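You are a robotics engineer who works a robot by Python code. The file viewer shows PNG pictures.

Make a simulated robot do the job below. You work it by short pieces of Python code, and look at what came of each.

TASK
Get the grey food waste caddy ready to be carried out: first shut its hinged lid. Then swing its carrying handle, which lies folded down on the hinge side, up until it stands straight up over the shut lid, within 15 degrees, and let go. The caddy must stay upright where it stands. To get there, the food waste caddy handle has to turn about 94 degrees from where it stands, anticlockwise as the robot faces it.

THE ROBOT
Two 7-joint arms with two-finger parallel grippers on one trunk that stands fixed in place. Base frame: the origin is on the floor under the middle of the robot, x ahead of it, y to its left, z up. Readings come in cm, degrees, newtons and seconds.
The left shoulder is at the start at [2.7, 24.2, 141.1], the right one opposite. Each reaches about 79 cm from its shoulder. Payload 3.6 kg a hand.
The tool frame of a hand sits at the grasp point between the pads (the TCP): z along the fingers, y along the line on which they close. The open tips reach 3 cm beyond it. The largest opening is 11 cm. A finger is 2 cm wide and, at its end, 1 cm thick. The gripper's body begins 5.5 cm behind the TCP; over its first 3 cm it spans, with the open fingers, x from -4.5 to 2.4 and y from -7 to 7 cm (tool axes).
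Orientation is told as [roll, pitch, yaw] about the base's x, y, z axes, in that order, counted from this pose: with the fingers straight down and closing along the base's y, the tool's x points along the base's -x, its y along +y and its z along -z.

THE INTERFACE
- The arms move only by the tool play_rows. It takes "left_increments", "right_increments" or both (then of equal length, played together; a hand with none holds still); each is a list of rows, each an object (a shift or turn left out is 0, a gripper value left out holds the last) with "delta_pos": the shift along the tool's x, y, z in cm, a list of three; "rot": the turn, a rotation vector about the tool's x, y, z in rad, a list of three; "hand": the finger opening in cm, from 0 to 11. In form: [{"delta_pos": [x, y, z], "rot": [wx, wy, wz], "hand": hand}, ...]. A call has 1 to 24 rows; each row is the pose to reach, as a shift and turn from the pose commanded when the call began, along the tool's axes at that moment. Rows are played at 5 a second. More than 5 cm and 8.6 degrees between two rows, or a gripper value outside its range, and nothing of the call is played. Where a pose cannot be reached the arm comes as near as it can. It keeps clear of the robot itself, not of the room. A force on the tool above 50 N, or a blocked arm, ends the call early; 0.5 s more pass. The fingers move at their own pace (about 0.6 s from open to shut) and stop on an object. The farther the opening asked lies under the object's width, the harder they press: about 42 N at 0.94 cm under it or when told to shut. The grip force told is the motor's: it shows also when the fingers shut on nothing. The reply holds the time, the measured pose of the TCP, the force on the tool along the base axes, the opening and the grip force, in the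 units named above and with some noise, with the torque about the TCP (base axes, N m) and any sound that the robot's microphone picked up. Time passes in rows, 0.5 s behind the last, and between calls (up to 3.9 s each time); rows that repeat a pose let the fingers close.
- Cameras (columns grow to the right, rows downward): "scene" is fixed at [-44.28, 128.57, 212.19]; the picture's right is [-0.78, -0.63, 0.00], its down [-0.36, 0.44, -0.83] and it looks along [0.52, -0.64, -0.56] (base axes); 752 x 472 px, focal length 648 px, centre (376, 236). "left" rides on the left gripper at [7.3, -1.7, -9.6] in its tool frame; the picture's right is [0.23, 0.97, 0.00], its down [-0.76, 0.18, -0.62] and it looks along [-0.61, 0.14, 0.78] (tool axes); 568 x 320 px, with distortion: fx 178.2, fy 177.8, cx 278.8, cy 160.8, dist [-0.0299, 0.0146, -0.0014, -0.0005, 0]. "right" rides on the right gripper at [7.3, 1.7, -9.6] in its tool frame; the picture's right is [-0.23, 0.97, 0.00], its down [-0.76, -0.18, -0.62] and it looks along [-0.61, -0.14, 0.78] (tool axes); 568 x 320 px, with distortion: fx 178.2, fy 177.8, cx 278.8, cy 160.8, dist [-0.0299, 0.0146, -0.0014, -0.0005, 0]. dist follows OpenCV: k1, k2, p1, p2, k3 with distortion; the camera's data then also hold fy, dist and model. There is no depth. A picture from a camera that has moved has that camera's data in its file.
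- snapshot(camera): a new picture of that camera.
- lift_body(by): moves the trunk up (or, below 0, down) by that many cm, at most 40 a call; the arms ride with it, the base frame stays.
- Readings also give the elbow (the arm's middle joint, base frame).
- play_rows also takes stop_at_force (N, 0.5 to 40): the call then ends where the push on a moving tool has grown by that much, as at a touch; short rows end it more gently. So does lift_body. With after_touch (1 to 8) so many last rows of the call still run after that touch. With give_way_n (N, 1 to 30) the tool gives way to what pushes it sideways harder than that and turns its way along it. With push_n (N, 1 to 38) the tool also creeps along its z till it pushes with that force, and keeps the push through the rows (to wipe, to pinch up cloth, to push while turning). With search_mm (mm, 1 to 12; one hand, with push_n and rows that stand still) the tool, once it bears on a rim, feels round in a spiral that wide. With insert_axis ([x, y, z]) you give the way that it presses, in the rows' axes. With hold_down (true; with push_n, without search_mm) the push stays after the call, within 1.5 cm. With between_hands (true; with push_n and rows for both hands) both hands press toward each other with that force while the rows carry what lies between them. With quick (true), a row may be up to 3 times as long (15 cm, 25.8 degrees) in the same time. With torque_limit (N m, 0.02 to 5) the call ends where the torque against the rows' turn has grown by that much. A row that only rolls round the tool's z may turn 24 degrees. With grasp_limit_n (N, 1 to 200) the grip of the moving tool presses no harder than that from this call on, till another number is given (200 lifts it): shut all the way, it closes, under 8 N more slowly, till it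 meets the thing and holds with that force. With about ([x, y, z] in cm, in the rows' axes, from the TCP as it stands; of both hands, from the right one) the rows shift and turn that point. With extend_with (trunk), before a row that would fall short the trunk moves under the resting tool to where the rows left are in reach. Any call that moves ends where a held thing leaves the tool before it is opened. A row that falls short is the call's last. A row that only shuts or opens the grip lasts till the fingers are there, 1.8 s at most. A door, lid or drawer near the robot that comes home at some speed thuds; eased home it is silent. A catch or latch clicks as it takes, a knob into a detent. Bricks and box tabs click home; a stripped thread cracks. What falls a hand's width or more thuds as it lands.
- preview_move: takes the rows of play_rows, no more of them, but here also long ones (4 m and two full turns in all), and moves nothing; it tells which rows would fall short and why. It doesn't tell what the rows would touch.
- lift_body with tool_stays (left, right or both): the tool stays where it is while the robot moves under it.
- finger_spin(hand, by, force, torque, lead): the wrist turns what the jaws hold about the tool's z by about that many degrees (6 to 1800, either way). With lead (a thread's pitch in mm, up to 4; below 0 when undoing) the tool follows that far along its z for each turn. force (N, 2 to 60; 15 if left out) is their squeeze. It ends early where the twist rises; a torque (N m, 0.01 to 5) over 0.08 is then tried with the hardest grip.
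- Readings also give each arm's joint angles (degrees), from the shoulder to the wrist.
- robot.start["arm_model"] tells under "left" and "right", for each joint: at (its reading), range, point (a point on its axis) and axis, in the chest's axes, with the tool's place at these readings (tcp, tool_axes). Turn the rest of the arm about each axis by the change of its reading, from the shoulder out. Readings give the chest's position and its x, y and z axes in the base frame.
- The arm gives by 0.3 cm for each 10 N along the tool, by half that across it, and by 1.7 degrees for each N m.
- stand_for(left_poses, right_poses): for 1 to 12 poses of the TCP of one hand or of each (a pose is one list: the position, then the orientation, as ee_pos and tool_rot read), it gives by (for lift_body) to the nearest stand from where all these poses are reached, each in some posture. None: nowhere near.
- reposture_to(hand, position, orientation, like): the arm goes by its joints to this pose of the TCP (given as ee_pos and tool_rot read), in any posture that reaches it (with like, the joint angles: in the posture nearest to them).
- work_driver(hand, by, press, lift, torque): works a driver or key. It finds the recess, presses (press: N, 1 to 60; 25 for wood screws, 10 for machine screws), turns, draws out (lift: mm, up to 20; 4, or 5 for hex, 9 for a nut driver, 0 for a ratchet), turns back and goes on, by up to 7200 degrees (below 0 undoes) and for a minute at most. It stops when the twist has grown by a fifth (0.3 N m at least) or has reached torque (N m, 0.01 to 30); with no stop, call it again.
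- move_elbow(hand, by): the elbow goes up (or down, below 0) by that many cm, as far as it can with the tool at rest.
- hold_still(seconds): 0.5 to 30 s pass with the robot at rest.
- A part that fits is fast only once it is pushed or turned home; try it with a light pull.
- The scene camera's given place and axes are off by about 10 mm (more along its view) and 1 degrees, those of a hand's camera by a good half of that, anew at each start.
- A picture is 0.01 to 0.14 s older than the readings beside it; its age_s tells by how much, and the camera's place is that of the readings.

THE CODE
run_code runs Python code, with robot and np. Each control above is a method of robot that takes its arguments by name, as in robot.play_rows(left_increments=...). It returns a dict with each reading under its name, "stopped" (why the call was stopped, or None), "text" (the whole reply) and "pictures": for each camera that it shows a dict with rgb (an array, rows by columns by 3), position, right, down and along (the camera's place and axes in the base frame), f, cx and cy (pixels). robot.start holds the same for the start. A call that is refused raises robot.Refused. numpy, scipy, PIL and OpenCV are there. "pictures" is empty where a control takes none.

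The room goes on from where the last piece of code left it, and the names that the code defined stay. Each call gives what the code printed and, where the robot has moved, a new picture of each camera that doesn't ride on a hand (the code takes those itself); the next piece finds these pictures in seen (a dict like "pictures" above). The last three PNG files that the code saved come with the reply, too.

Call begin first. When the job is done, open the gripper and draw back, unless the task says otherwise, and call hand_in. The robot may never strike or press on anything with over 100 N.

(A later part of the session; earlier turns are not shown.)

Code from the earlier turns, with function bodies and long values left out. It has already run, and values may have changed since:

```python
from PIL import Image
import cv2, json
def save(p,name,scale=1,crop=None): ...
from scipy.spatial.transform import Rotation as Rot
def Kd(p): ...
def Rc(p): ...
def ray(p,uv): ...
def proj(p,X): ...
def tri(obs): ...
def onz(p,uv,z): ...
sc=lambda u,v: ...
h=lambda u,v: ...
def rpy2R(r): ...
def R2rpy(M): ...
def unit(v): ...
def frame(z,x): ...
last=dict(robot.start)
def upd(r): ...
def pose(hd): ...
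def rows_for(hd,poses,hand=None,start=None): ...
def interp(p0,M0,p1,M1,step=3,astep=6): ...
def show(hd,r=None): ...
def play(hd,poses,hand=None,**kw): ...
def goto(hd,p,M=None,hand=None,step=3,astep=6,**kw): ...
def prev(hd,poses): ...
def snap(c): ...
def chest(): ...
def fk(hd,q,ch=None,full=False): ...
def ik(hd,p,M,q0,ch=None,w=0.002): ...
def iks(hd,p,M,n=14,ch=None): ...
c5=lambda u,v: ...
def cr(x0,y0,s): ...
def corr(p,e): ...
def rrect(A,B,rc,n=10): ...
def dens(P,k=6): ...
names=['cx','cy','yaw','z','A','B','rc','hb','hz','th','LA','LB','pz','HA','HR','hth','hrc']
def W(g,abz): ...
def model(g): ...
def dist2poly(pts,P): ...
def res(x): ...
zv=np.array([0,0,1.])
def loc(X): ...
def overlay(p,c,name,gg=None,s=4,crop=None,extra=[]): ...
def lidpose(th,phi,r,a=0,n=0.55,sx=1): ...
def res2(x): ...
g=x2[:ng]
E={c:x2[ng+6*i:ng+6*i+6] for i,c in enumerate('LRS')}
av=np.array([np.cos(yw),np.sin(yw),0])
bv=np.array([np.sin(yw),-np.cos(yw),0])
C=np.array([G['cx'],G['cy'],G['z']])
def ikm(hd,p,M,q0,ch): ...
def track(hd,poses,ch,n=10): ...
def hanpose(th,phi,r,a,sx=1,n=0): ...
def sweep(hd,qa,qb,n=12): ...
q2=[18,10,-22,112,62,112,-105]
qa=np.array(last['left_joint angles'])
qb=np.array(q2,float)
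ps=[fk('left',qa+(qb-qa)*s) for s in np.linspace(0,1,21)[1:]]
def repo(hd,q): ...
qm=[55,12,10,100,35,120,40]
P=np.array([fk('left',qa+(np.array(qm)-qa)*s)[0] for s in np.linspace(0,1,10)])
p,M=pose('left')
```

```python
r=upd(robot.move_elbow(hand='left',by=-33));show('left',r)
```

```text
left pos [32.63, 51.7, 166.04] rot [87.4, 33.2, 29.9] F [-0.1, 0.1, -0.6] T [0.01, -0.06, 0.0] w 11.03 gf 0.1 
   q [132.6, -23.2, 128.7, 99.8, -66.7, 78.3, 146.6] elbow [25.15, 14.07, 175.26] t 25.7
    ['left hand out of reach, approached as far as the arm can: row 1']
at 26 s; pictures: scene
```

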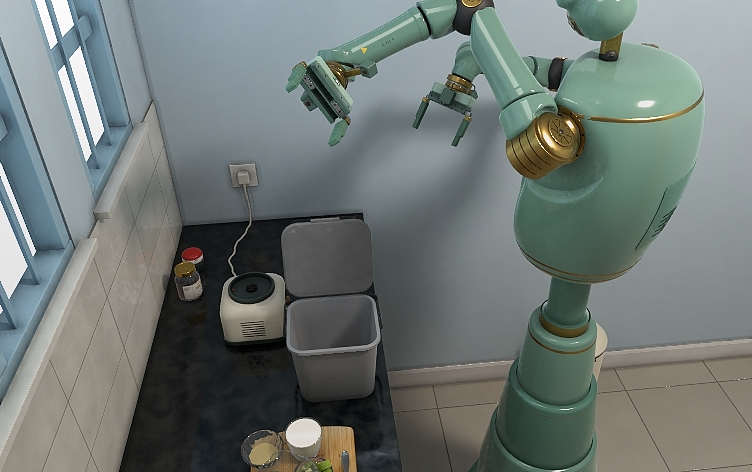

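```python
def segd(X,A,B):
    t=np.clip((X-A)@(B-A)/((B-A)@(B-A)),0,1);return np.linalg.norm(X-A-t*(B-A))
def camd(q,hd='left'):
    p,M,pts=fk(hd,q,None,True)
    return [round(segd(p+M@np.array(c),pts[4],pts[5]),1) for c in([7.3,-1.7,-9.6],[9,-2,-12],[0,7,-8],[0,-7,-8])]
for q in (qa,qm,q2,[113.6,-8.4,84,101,27,127,-4],[65,-13,35,100,27,85,69],[-6,14,-40,102,64,104,-139],[7,25,-59,102,-23,-130,-56],last['left_joint angles']): print(np.round(q),camd(q))
qm=[45,10,0,90,20,70,60]
sweep('left',last['left_joint angles'],qm,8)
```

```text
[ 95. -18.  63. 101.   9. 160.  68.] [np.float64(6.5), np.float64(5.2), np.float64(13.0), np.float64(9.3)]
[ 55  12  10 100  35 120  40] [np.float64(11.9), np.float64(11.5), np.float64(13.0), np.float64(10.1)]
[  18   10  -22  112   62  112 -105] [np.float64(12.0), np.float64(11.6), np.float64(11.1), np.float64(13.0)]
[114.  -8.  84. 101.  27. 127.  -4.] [np.float64(12.0), np.float64(11.6), np.float64(13.0), np.float64(11.2)]
[ 65 -13  35 100  27  85  69] [np.float64(12.0), np.float64(11.6), np.float64(13.0), np.float64(12.7)]
[  -6   14  -40  102   64  104 -139] [np.float64(12.0), np.float64(11.6), np.float64(11.6), np.float64(13.0)]
[   7   25  -59  102  -23 -130  -56] [np.float64(11.8), np.float64(11.5), np.float64(13.0), np.float64(9.3)]
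[133. -23. 129. 100. -67.  78. 147.] [np.float64(11.6), np.float64(10.1), np.float64(13.0), np.float64(13.0)]
0.0 tcp [ 33.  52. 166.] wrist [ 42.  35. 167.] elbow [ 25.  14. 175.]
0.14 tcp [ 27.  56. 166.] wrist [ 40.  43. 166.] elbow [ 29.  17. 171.]
0.29 tcp [ 22.  58. 168.] wrist [ 38.  48. 167.] elbow [ 32.  19. 166.]
0.43 tcp [ 20.  58. 172.] wrist [ 37.  49. 169.] elbow [ 33.  22. 160.]
0.57 tcp [ 22.  56. 176.] wrist [ 38.  48. 170.] elbow [ 33.  24. 154.]
0.71 tcp [ 27.  52. 179.] wrist [ 41.  43. 170.] elbow [ 32.  26. 148.]
0.86 tcp [ 36.  46. 178.] wrist [ 46.  37. 165.] elbow [ 30.  28. 142.]
1.0 tcp [ 45.  38. 172.] wrist [ 48.  30. 155.] elbow [ 26.  29. 137.]
at 26 s; pictures: none, as the robot has not moved
```

```python
qm=[35,15,-5,85,50,55,-20]
qa=np.array(last['left_joint angles'])
sweep('left',qa,qm,8)
P=np.array([fk('left',qa+(np.array(qm)-qa)*s)[0] for s in np.linspace(0,1,10)])
print(P[:,2].min(),max(loc(p)[0] for p in P))
if P[:,2].min()>140 and max(loc(p)[0] for p in P)<25: repo('left',qm)
```

```text
0.0 tcp [ 33.  52. 166.] wrist [ 42.  35. 167.] elbow [ 25.  14. 175.]
0.14 tcp [ 27.  57. 164.] wrist [ 40.  43. 165.] elbow [ 29.  17. 170.]
0.29 tcp [ 23.  60. 166.] wrist [ 38.  49. 166.] elbow [ 32.  20. 165.]
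0.43 tcp [ 22.  61. 169.] wrist [ 38.  50. 167.] elbow [ 33.  23. 158.]
0.57 tcp [ 26.  60. 174.] wrist [ 40.  48. 168.] elbow [ 33.  26. 151.]
0.71 tcp [ 34.  56. 176.] wrist [ 44.  44. 165.] elbow [ 31.  28. 145.]
0.86 tcp [ 46.  50. 172.] wrist [ 48.  38. 158.] elbow [ 27.  30. 139.]
1.0 tcp [ 56.  41. 160.] wrist [ 48.  31. 145.] elbow [ 22.  32. 134.]
159.5126938944507 8.07
target [ 56.  41. 160.] [ 8.07 17.15 50.89] z [0.39 0.51 0.76] elbow [ 22.  32. 134.] wrist [ 48.  31. 145.]
refused it found no way there; nothing moved
at 26 s; pictures: scene
```

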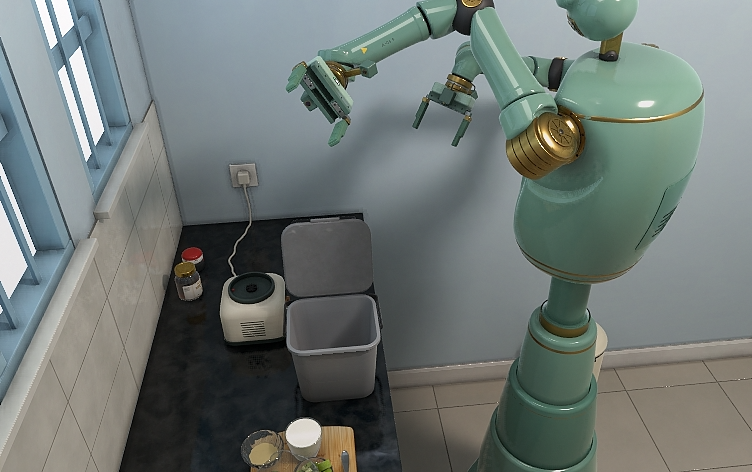

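```python
p0,M0=pose('left');print(M0.round(2))
for tp in([30,66,158],[36,64,152],[40,62,150]):
  for M1 in (M0,frame([0,1,-0.1],M0[:,0]),frame([0.5,0.85,-0.1],[0,0,-1])):
    print(tp,M1[:,2].round(2),end=' ');prev('left',interp(p0,M0,np.array(tp,float),M1))
```

```text
[[-0.73  0.45 -0.52]
 [-0.42  0.31  0.85]
 [ 0.55  0.84 -0.04]]
[30, 66, 158] [-0.52  0.85 -0.04] every row is in reach
[30, 66, 158] [ 0.   1.  -0.1] every row is in reach
[30, 66, 158] [ 0.5   0.86 -0.1 ] left hand would fall short: row 7, 8, 9, 10, 11, 12, 21, 22 (row 7: joint 2, 7 at its end (1 is at the shoulder); short by 0.7 cm and 6.0 degrees; another posture of the arm reaches the last pose; with extend_with the robot looks for a place from which the rows are in reach)
[36, 64, 152] [-0.52  0.85 -0.04] every row is in reach
[36, 64, 152] [ 0.   1.  -0.1] every row is in reach
[36, 64, 152] [ 0.5   0.86 -0.1 ] left hand would fall short: row 6, 7, 8, 9, 10, 11, 12, 13, 14, 15, 16, 22 (row 6: joint 2, 7 at its end (1 is at the shoulder); short by 0.3 cm and 2.0 degrees; another posture of the arm reaches the last pose; with extend_with the robot looks for a place from which the rows are in reach)
[40, 62, 150] [-0.52  0.85 -0.04] every row is in reach
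[40, 62, 150] [ 0.   1.  -0.1] every row is in reach
[40, 62, 150] [ 0.5   0.86 -0.1 ] left hand would fall short: row 6, 7, 8, 9, 10, 11, 12, 13, 14, 15, 16, 17, 18, 20, 21, 22 (row 6: joint 2, 7 at its end (1 is at the shoulder); short by 0.3 cm and 2.0 degrees; another posture of the arm reaches the last pose; with extend_with the robot looks for a place from which the rows are in reach)
at 26 s; pictures: scene
```

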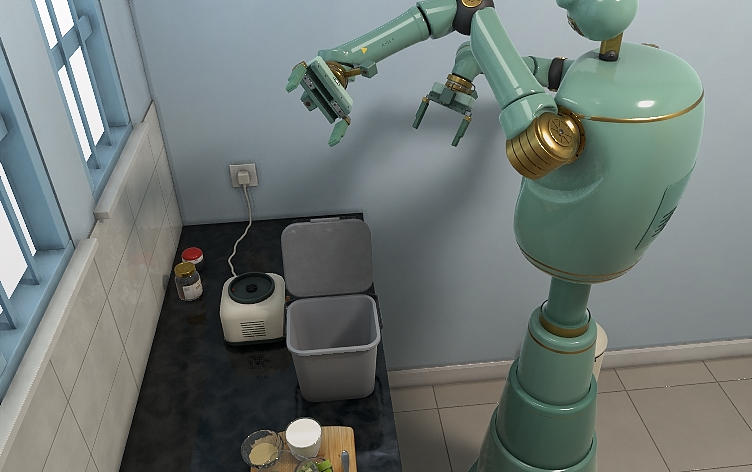

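```python
r=goto('left',[32,67,157])
r=upd(robot.move_elbow(hand='left',by=-35));show('left',r)
```

```text
left pos [32.19, 66.93, 156.94] rot [87.4, 33.1, 30.0] F [-0.9, -0.5, -0.1] T [0.03, 0.0, 0.01] w 11.03 gf 0.0 
   q [113.7, -1.5, 118.5, 85.8, -60.9, 60.8, 158.9] elbow [31.33, 25.75, 167.8] t 27.5
    ["left joints allow a turn about the tool's z of: [330.0, -130.0]"]
left pos [32.02, 67.08, 156.84] rot [87.3, 33.1, 29.8] F [-0.4, -0.2, -0.8] T [0.01, 0.0, 0.01] w 11.03 gf 0.0 
   q [57.9, 6.9, 45.6, 85.8, 45.8, 78.4, 82.6] elbow [28.72, 30.06, 142.14] t 29.8
    ['left hand out of reach, approached as far as the arm can: row 1']
at 30 s; pictures: scene
```

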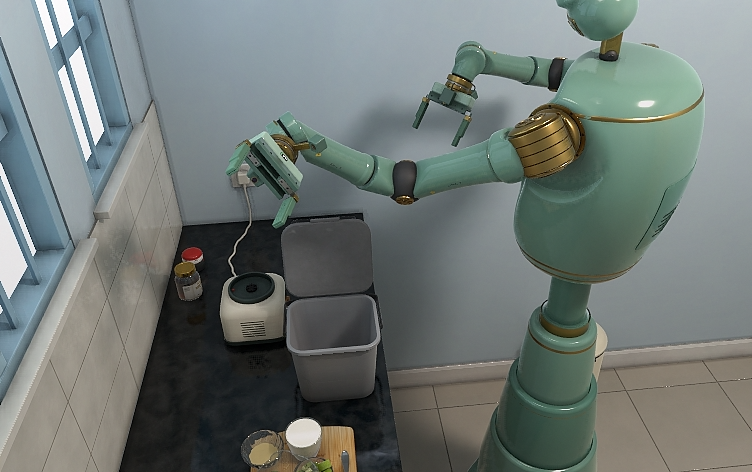

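```python
def chain(hd,wps,step=4,astep=7.5):
    cur=pose(hd);ps=[]
    for p,M in wps:
        ps+=interp(cur[0],cur[1],np.array(p,float),M,step,astep);cur=(np.array(p,float),M)
    return ps
qa=np.array(last['left_joint angles'])
qb=np.array([20,12,-10,100,62,90,-60.])
sweep('left',qa,qb,6)
wps=[fk('left',qa+(qb-qa)*s) for s in(.25,.5,.75,1)]
prev('left',wps)
pg,Mg=lidpose(108,0,14.5,-18,sx=1)
wps2=wps+[(C-12*av+10*bv+33*zv,lidpose(75,0,14,0)[1]),(C-19*av+12*bv+26*zv,lidpose(90,0,14,0)[1]),(pg,Mg)]
prev('left',wps2)
```

```text
0.0 tcp [ 32.  67. 157.] wrist [ 42.  51. 158.] elbow [ 29.  30. 142.]
0.2 tcp [ 35.  64. 159.] wrist [ 43.  47. 156.] elbow [ 27.  30. 139.]
0.4 tcp [ 39.  59. 158.] wrist [ 45.  42. 154.] elbow [ 25.  30. 136.]
0.6 tcp [ 43.  54. 156.] wrist [ 45.  36. 150.] elbow [ 22.  30. 133.]
0.8 tcp [ 46.  48. 152.] wrist [ 44.  30. 145.] elbow [ 19.  30. 131.]
1.0 tcp [ 47.  41. 147.] wrist [ 42.  25. 140.] elbow [ 15.  30. 129.]
every row is in reach
left hand would fall short: row 5, 6, 7 (row 5: joint 6, 7 at its end (1 is at the shoulder); short by 0.7 cm and 14.0 degrees; another posture of the arm reaches the last pose; with extend_with the robot looks for a place from which the rows are in reach)
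at 30 s; pictures: scene
```

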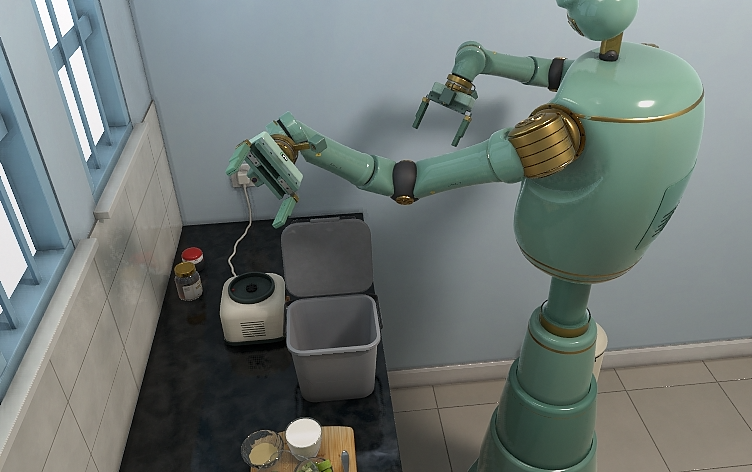

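```python
ps=chain('left',wps);print(len(ps))
play('left',ps)
print(pose('left')[1].round(2),loc(pose('left')[0]))
wps2=[(C-14*av+8*bv+31*zv,lidpose(40,0,14,0)[1]),(C-20*av+10*bv+22*zv,lidpose(50,0,14,0)[1]),(C-19*av+13*bv+14*zv,lidpose(70,0,14,0)[1]),(pg,Mg)]
prev('left',wps2)
q=last['left_joint angles']
for p,M in wps2:
    q,e=ikm('left',p,M,q,None);print(q.round(),round(e,2),fk('left',q,None,True)[2][[3,5]].round().tolist())
```

```text
22
left pos [47.17, 41.3, 146.89] rot [-112.8, -8.8, 165.0] F [-0.7, -0.4, 0.1] T [-0.02, 0.03, 0.0] w 11.03 gf 0.1 
   q [19.7, -8.2, 8.4, 100.4, 52.4, 63.5, -46.4] elbow [15.09, 20.06, 128.43] t 35.9
    ["left joints allow a turn about the tool's z of: [10.0, -260.0]"]
[[ 0.95 -0.04  0.3 ]
 [-0.26  0.41  0.88]
 [-0.15 -0.91  0.38]] [ 2.46 10.55 38.27]
every row is in reach
[ -16.    5.  -18.  141.   82.   81. -100.] 0.01 [[-4.0, 26.0, 126.0], [20.0, 18.0, 140.0]]
[-23.   7. -29. 126.  62.  88. -89.] 0.0 [[-8.0, 26.0, 127.0], [18.0, 12.0, 131.0]]
[-16.   6. -31. 106.  60.  91. -96.] 0.0 [[-4.0, 26.0, 126.0], [20.0, 11.0, 123.0]]
[ -12.    6.  -31.  103.   61.   92. -134.] 0.0 [[-2.0, 26.0, 126.0], [22.0, 10.0, 122.0]]
at 36 s; pictures: scene
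```

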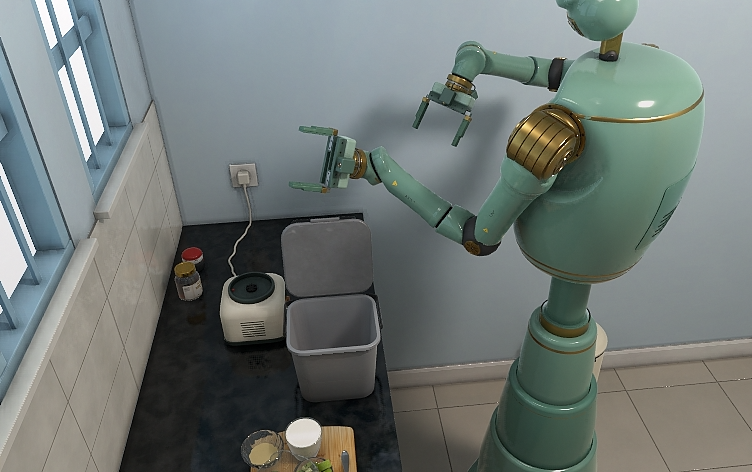

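```python
ps=chain('left',wps2,step=3,astep=6);print(len(ps))
rr=prev('left',ps[:24])
play('left',ps,hand=6)
print(loc(pose('left')[0]))
L5=snap('left');overlay(L5,'L','o1.png',s=2);save(L5,'l5.png',2)
R5=snap('right');overlay(R5,'R','o2.png',s=4,crop=(150,0,420,210))
```

```text
23
every row is in reach
left pos [35.57, 23.83, 122.51] rot [90.0, -72.3, -44.6] F [-0.4, -1.1, 0.2] T [0.0, 0.01, 0.02] w 6.04 gf 0.0 
   q [-16.4, -2.6, -23.3, 102.8, 57.9, 79.8, -129.0] elbow [-4.44, 21.44, 125.88] t 41.8
    ["left joints allow a turn about the tool's z of: [0.0, -340.0]"]
[-18.1   14.65  13.89]
at 42 s; pictures: scene, o1.png, l5.png, o2.png
```

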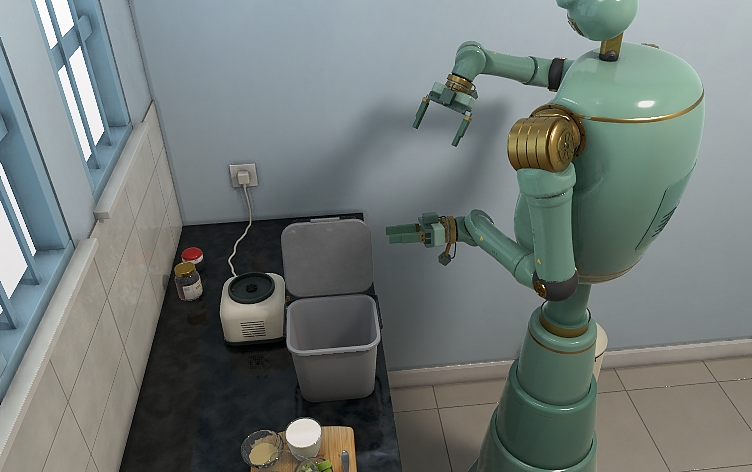

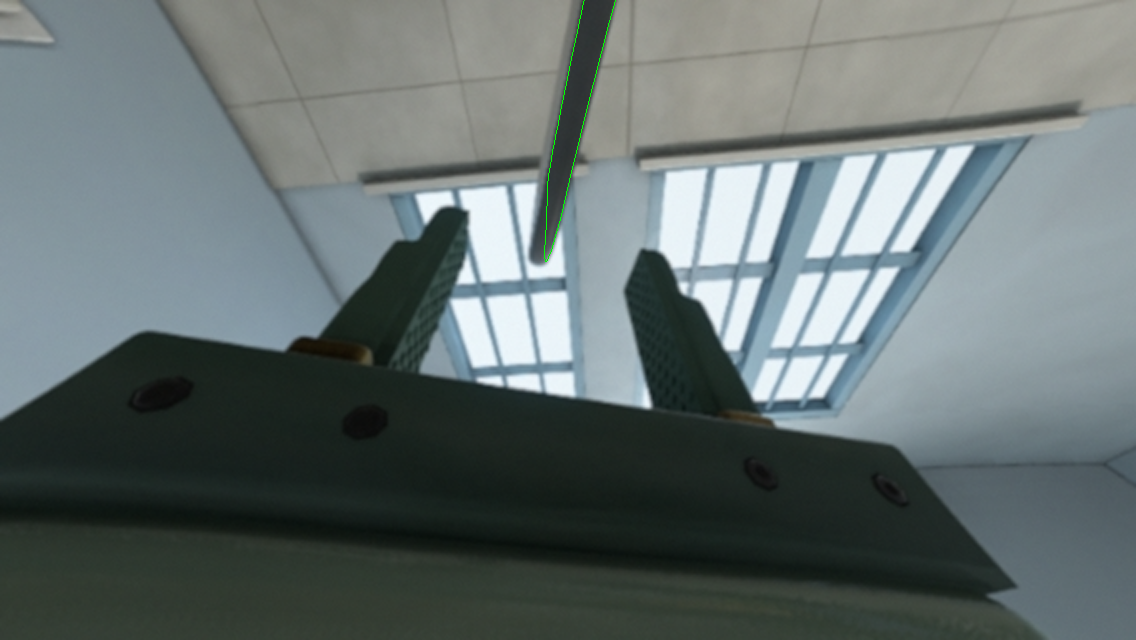

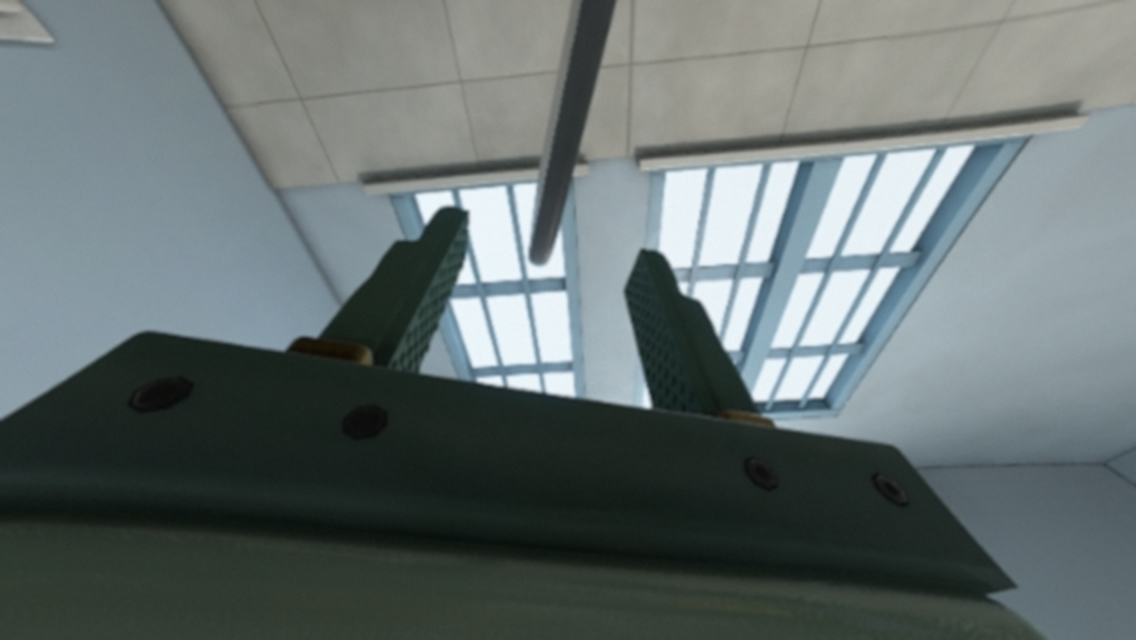

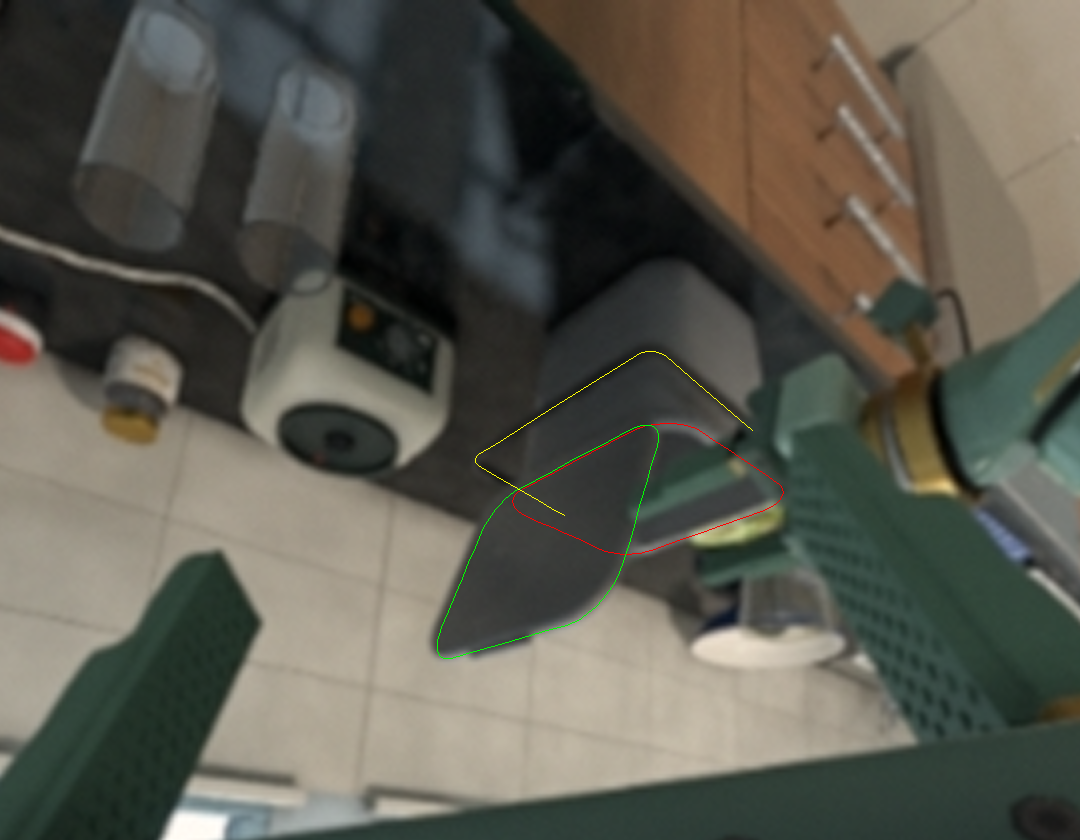

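```python
p,M=lidpose(108,0,14.5,-11.8,n=0.35)
r=goto('left',p,M,hand=4,step=1.0,stop_at_force=4)
print(loc(pose('left')[0]))
L6=snap('left');overlay(L6,'L','o1.png',s=5,crop=(200,30,370,200));save(L6,'l6.png',5,(200,30,370,200))
prev('left',[lidpose(t,0,14.5,-11.8,n=0.35) for t in np.arange(103,4,-5)])
```

```text
left pos [39.8, 28.55, 122.34] rot [90.2, -71.8, -45.3] F [-0.2, 0.0, 1.4] T [0.0, 0.02, -0.01] w 4.02 gf 0.0 
   q [-10.4, 1.9, -18.3, 100.2, 67.3, 74.6, -128.6] elbow [-0.72, 23.95, 125.61] t 44.9
    ["left joints allow a turn about the tool's z of: [40.0, -310.0]"]
[-11.77  14.32  13.72]
every row is in reach
at 45 s; pictures: scene, o1.png, l6.png
```

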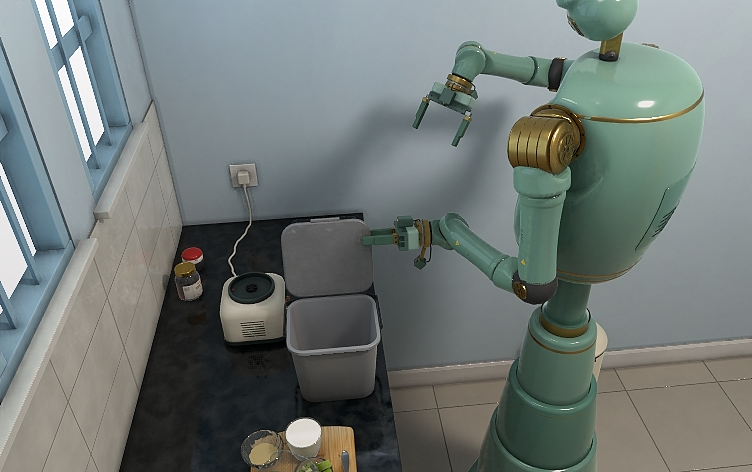

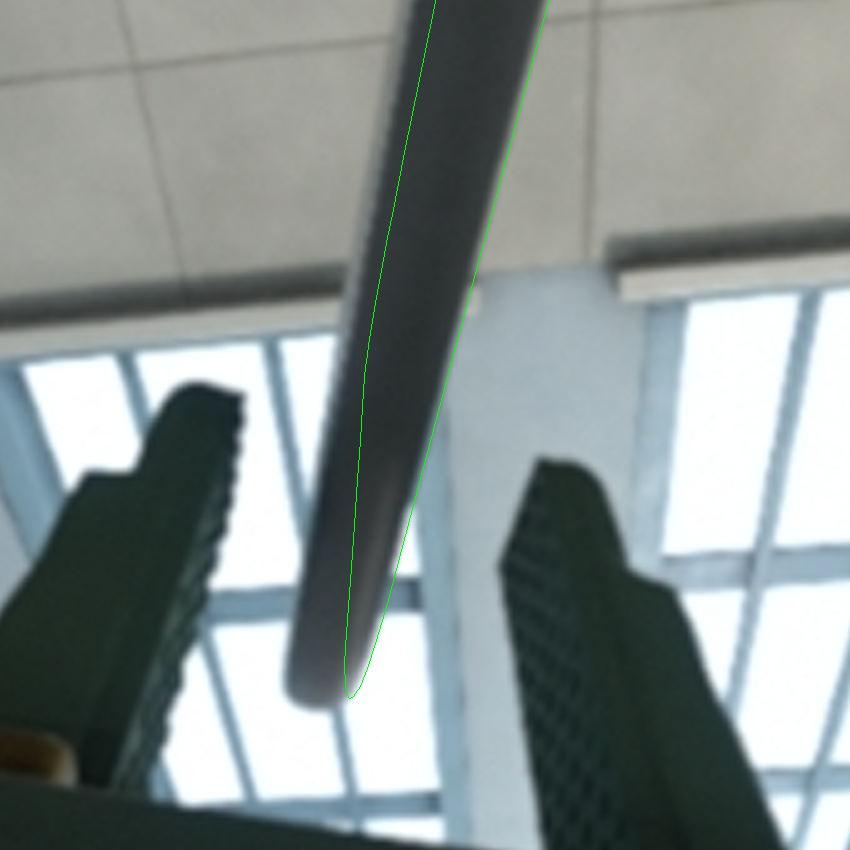

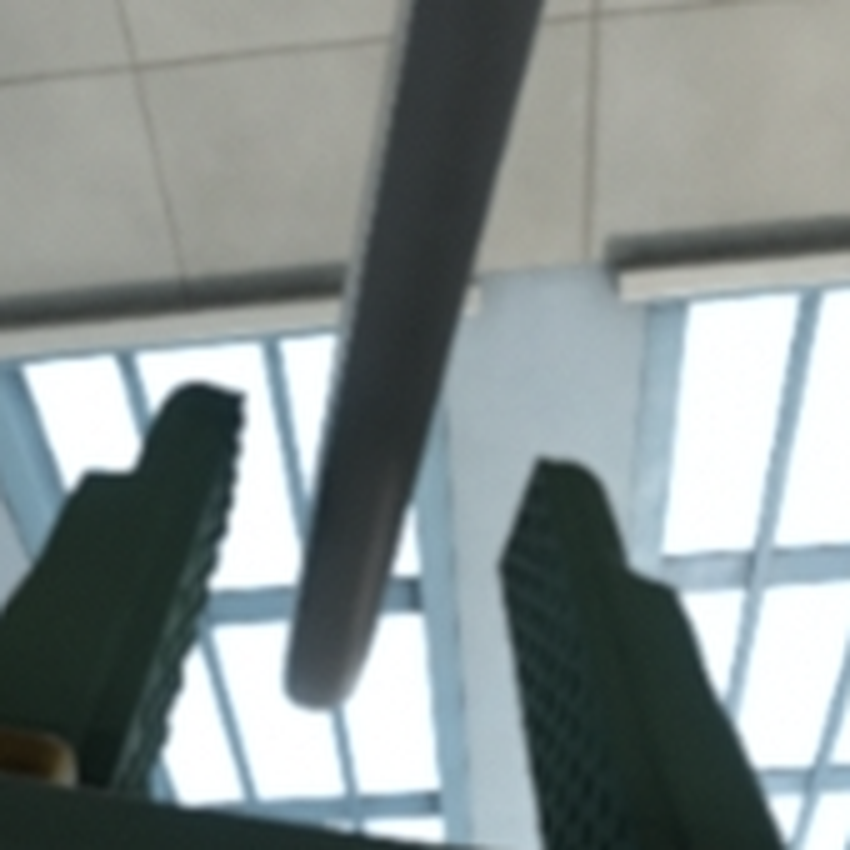

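```python
p,M=lidpose(108,0,14.5,-11.8,n=0.35)
play('left',[(p,M)]*3,hand=2.0)
play('left',[lidpose(t,0,14.5,-11.8,n=0.35) for t in np.linspace(105,55,18)],hand=2.0,stop_at_force=5)
print(loc(pose('left')[0]))
def gwith(**kw):
    gg=g.copy()
    for k,v in kw.items(): gg[names.index(k)]=v
    return gg
L7=snap('left');overlay(L7,'L','o1.png',gwith(th=55),s=5,crop=(200,0,370,200))
R7=snap('right');overlay(R7,'R','o2.png',gwith(th=55),s=4,crop=(150,0,420,210))
```

```text
left pos [39.79, 28.43, 122.49] rot [90.2, -71.8, -45.3] F [-0.4, 1.1, 0.3] T [0.03, 0.02, -0.02] w 2.01 gf 0.1 
   q [-10.4, 1.7, -18.3, 100.3, 67.3, 74.6, -128.9] elbow [-0.75, 24.04, 125.62] t 45.5
    ["left joints allow a turn about the tool's z of: [40.0, -320.0]"]
left pos [30.6, 37.67, 120.87] rot [-89.4, -55.1, 134.7] F [-0.2, 0.4, -1.1] T [-0.03, -0.01, -0.01] w 2.02 gf 0.1 
   q [-25.8, 21.6, -17.8, 111.1, 73.4, 82.2, -67.4] elbow [-8.22, 34.49, 129.26] t 51.5
    ["left joints allow a turn about the tool's z of: [110.0, -250.0]"]
[-11.8    1.37  12.25]
at 52 s; pictures: scene, o1.png, o2.png
```

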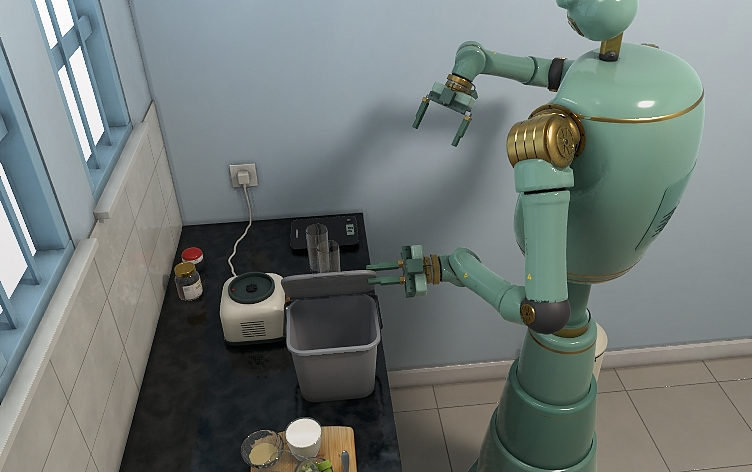

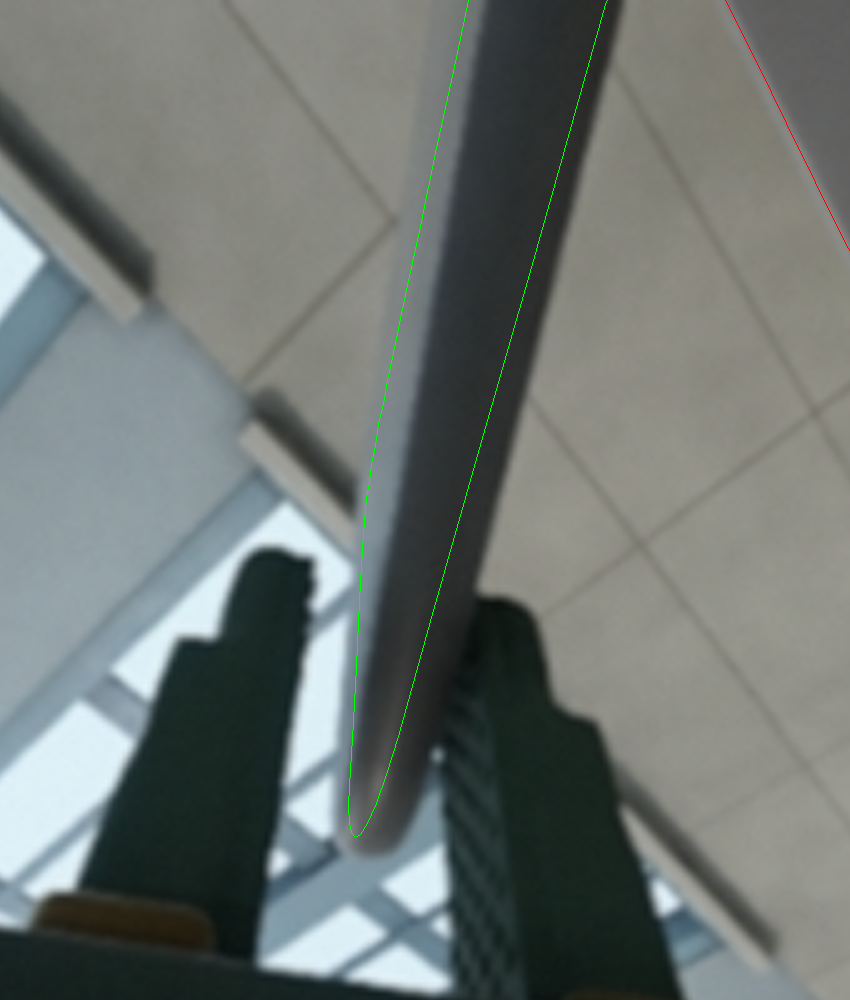

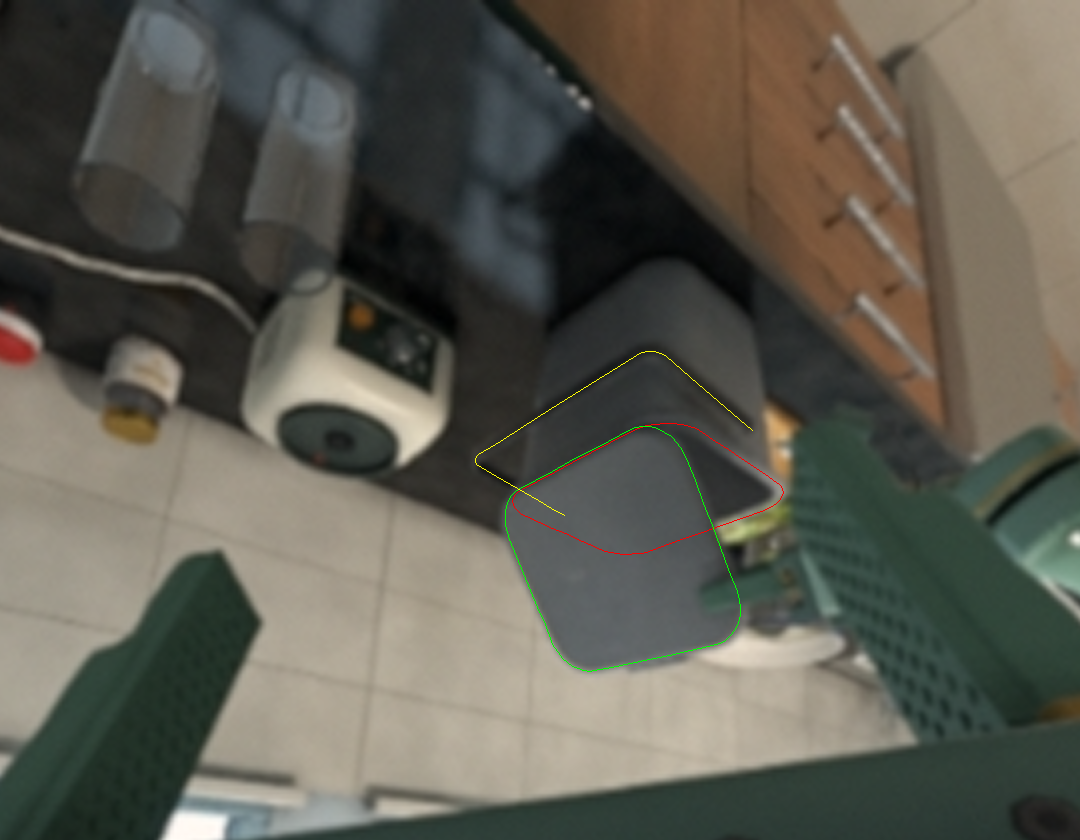

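```python
play('left',[lidpose(t,0,14.5,-11.8,n=0.35) for t in np.linspace(52,20,13)],hand=2.0,stop_at_force=5)
p,M=lidpose(20,0,14.5,-11.8,n=0.35)
ws=np.arange(2.5,5.01,0.5)
rows=rows_for('left',[(p-M[:,1]*(w-2)/2,M) for w in ws])
for r_,w in zip(rows,ws): r_['hand']=float(w)
r=upd(robot.play_rows(left_increments=rows));show('left',r)
def ramp(th,tilt,Ta,Tb,Tz,w=5):
    M=lidpose(th,0,14.5)[1];M=M@Rot.from_rotvec([-np.radians(tilt),0,0]).as_matrix()
    T=C+Ta*av+Tb*bv+Tz*zv
    return T-M@np.array([0,w/2,3]),M
pT=pose('left')[0]+pose('left')[1]@np.array([0,2.5,3]);print('T',loc(pT))
print(ramp(10,35,-9.5,-4.8,3)[1].round(2))
prev('left',[ramp(20-12*s,35*s,-8.8-0.6*s,-4.25-0.6*s,4.5-1.5*s) for s in np.linspace(0.1,1,10)]+[ramp(3,35,-11.5,-5,-0.3)])
```

```text
left pos [27.0, 41.22, 114.08] rot [-90.3, -19.6, 135.5] F [0.0, 0.0, -0.6] T [-0.03, 0.02, 0.01] w 2.02 gf 0.1 
   q [-26.4, 28.1, -22.8, 96.6, 69.0, 88.5, -15.6] elbow [-7.94, 38.0, 130.37] t 55.5
    ["left joints allow a turn about the tool's z of: [180.0, -190.0]"]
left pos [27.32, 41.17, 115.44] rot [-89.6, -20.2, 134.9] F [-0.4, -0.6, 0.1] T [-0.03, 0.0, 0.0] w 4.97 gf 0.6 
   q [-27.0, 29.5, -22.9, 100.4, 71.2, 88.9, -19.2] elbow [-8.2, 38.58, 130.66] t 57.1
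    ["left joints allow a turn about the tool's z of: [170.0, -200.0]"]
T [-8.65 -4.29  4.45]
[[ 0.7  -0.51  0.51]
 [-0.69 -0.31  0.65]
 [-0.17 -0.81 -0.56]]
every row is in reach
at 57 s; pictures: scene
```

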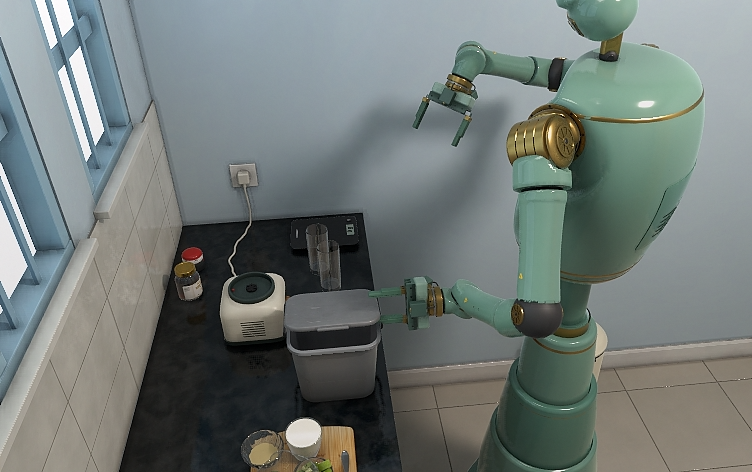

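```python
play('left',[ramp(20-12*s,35*s,-8.8-0.4*s,-4.25-0.5*s,4.5-2.2*s) for s in np.linspace(1/14,1,14)],stop_at_force=4)
def Tloc(w=5): return loc(pose('left')[0]+pose('left')[1]@np.array([0,w/2,3]))
print(Tloc())
L8=snap('left');overlay(L8,'L','o1.png',gwith(th=13),s=4,crop=(170,0,420,200))
S8=snap('scene');overlay(S8,'S','o2.png',gwith(th=13),s=7,crop=(320,260,450,380))
```

```text
left pos [27.66, 42.79, 114.66] rot [-55.2, -7.9, 135.1] F [-0.4, 0.6, -0.9] T [0.0, 0.02, 0.01] w 4.98 gf 1.2 
   q [-28.4, 36.7, -13.4, 118.9, 121.0, 88.6, -34.1] elbow [-7.59, 42.25, 132.93] t 60.3
    ["left joints allow a turn about the tool's z of: [160.0, -160.0]"]
[-9.21 -4.85  2.31]
at 60 s; pictures: scene, o1.png, o2.png
```

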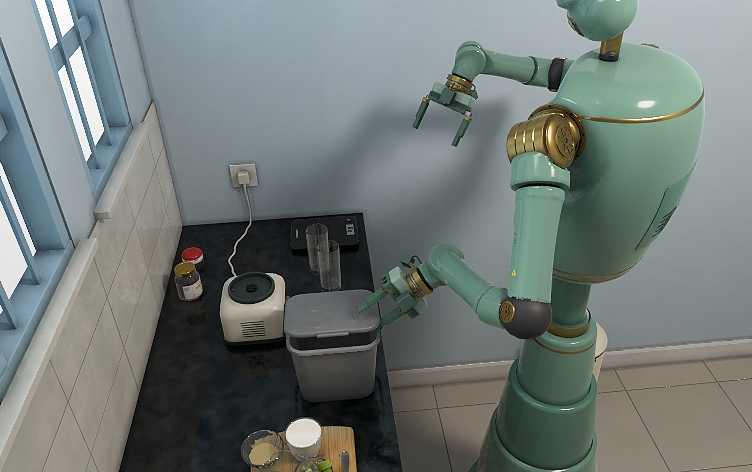

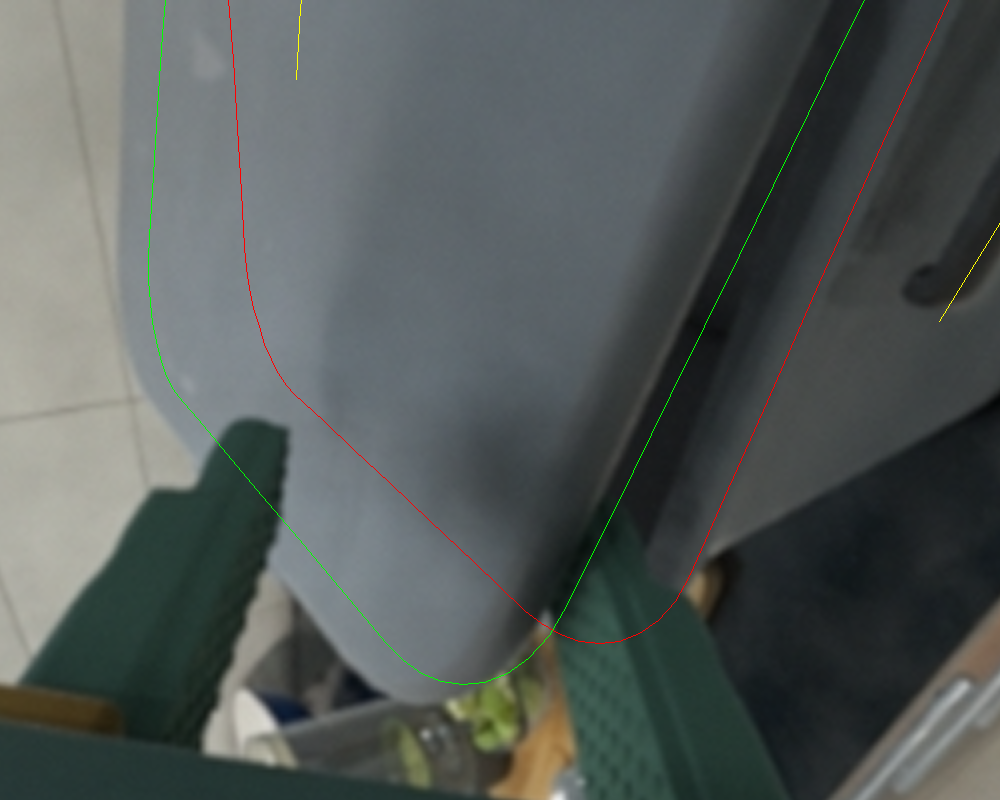

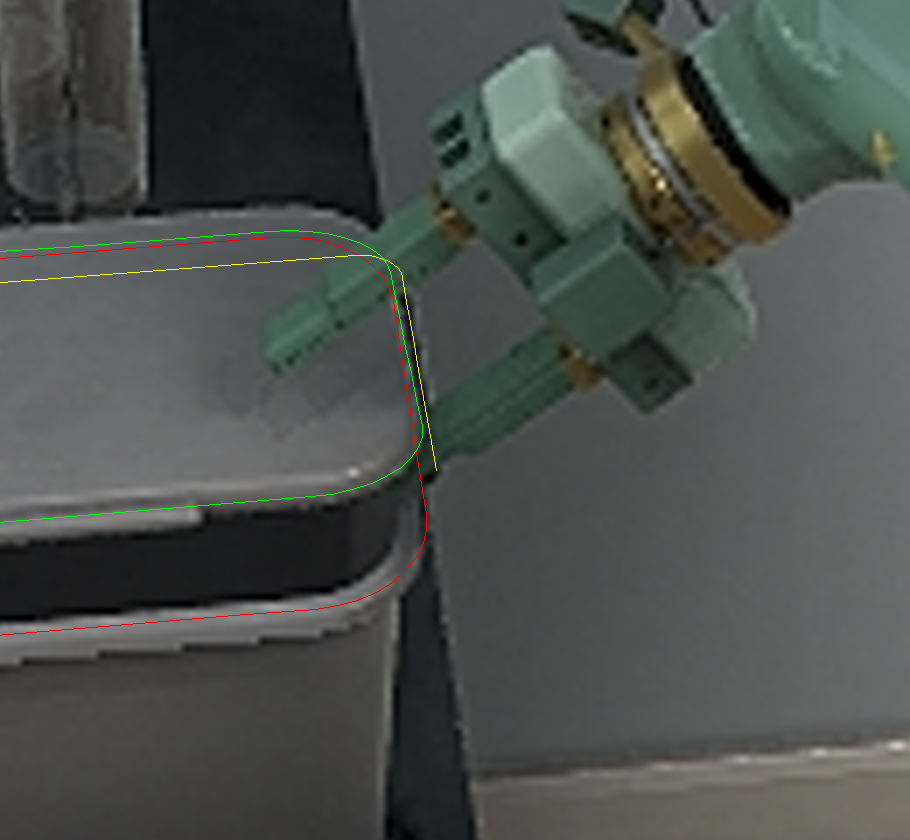

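```python
def tool2w(hd,v): p,M=pose(hd);return np.array(v,float)@M.T+p
ex=[tool2w('left',[[1,2.5,z],[-1,2.5,z]]) for z in(3,2,1,0)]
im=cv2.resize(np.asarray(L8['rgb']).astype(np.uint8),None,fx=8,fy=8,interpolation=cv2.INTER_CUBIC)
im=np.clip((im/255.)**0.6*330-40,0,255).astype(np.uint8)
for e in ex+[tool2w('left',[[1,-2.5,3],[-1,-2.5,3]])]:
    uv=((proj(corr(L8,E['L']),e)+.5)*8-.5).astype(np.int32);cv2.polylines(im,[uv],False,(255,0,255),1)
Image.fromarray(im).crop((220*8,80*8,380*8,190*8)).save('o1.png')
```

```text
at 60 s; pictures: o1.png
```

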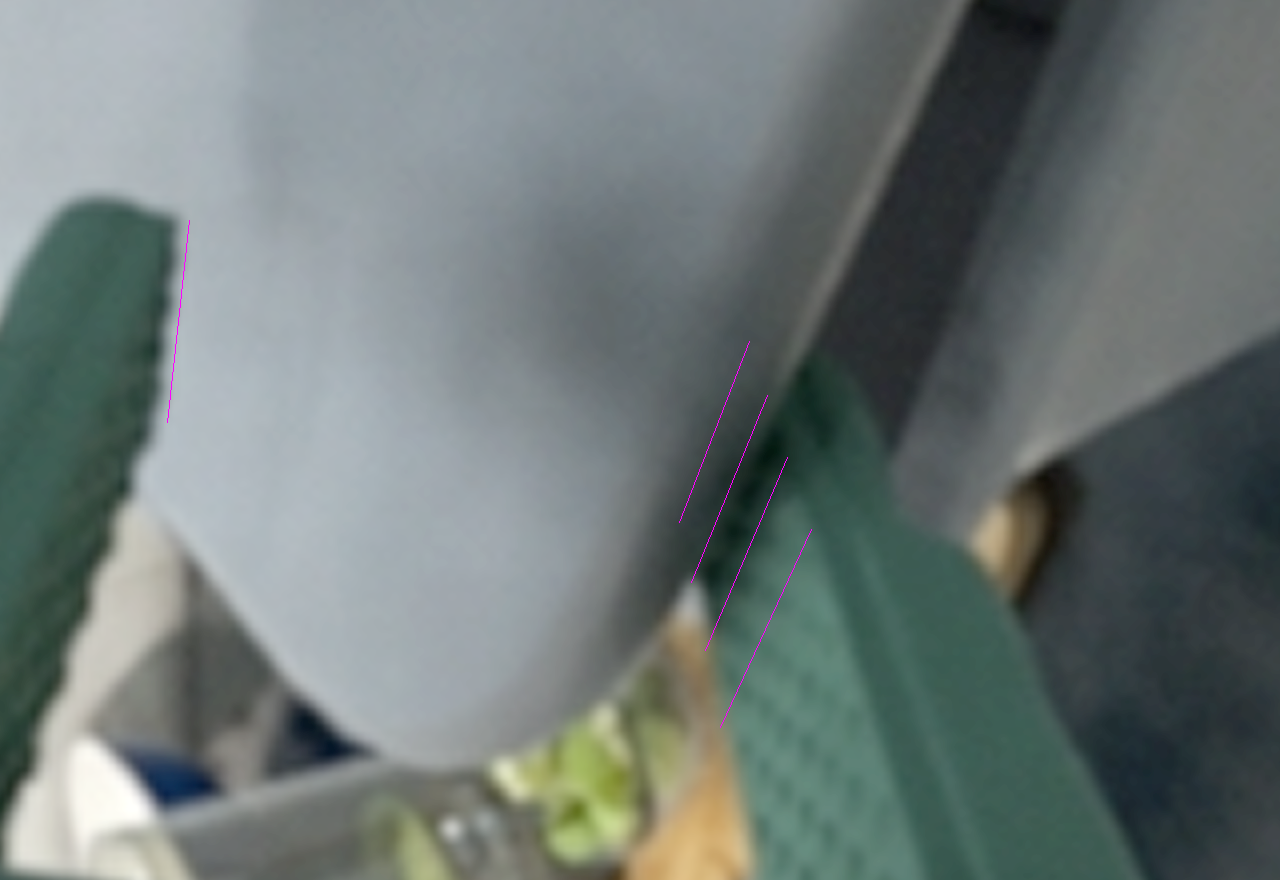

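```python
path=np.array([(-9.2,2.3,8),(-9.35,1.4,5),(-9.8,1.12,4),(-10.25,0.7,3),(-10.7,0.25,2),(-11.3,-0.1,2)])
pts=np.vstack([path[i]+(path[i+1]-path[i])*np.linspace(0,1,5)[1:,None] for i in range(len(path)-1)])
r=play('left',[ramp(t,35,a_,-4.8,z_) for a_,z_,t in pts],stop_at_force=3)
print(Tloc())
L9=snap('left');overlay(L9,'L','o1.png',gwith(th=0,hb=9.46),s=4,crop=(170,0,420,200))
S9=snap('scene');save(S9,'o2.png',6,(270,260,450,410))
```

```text
left pos [27.1, 42.32, 113.33] rot [-55.2, -3.8, 135.2] F [0.6, 0.5, 0.5] T [0.03, 0.0, 0.04] w 4.93 gf 0.1 
   q [-30.5, 36.4, -13.3, 117.7, 121.6, 83.1, -26.5] elbow [-8.72, 42.18, 132.75] t 63.0
   STOPPED stopped in row 11 (left hand): the force on the tool changed by as much as was asked; the commanded pose now lies on the row's line, as far along as the tool got
    ["left joints allow a turn about the tool's z of: [170.0, -150.0]", "stopped in row 11 (left hand): the force on the tool changed by as much as was asked; the commanded pose now lies on the row's line, as far along as the tool got"]
[-9.94 -4.65  0.95]
at 63 s; pictures: scene, o1.png, o2.png
```

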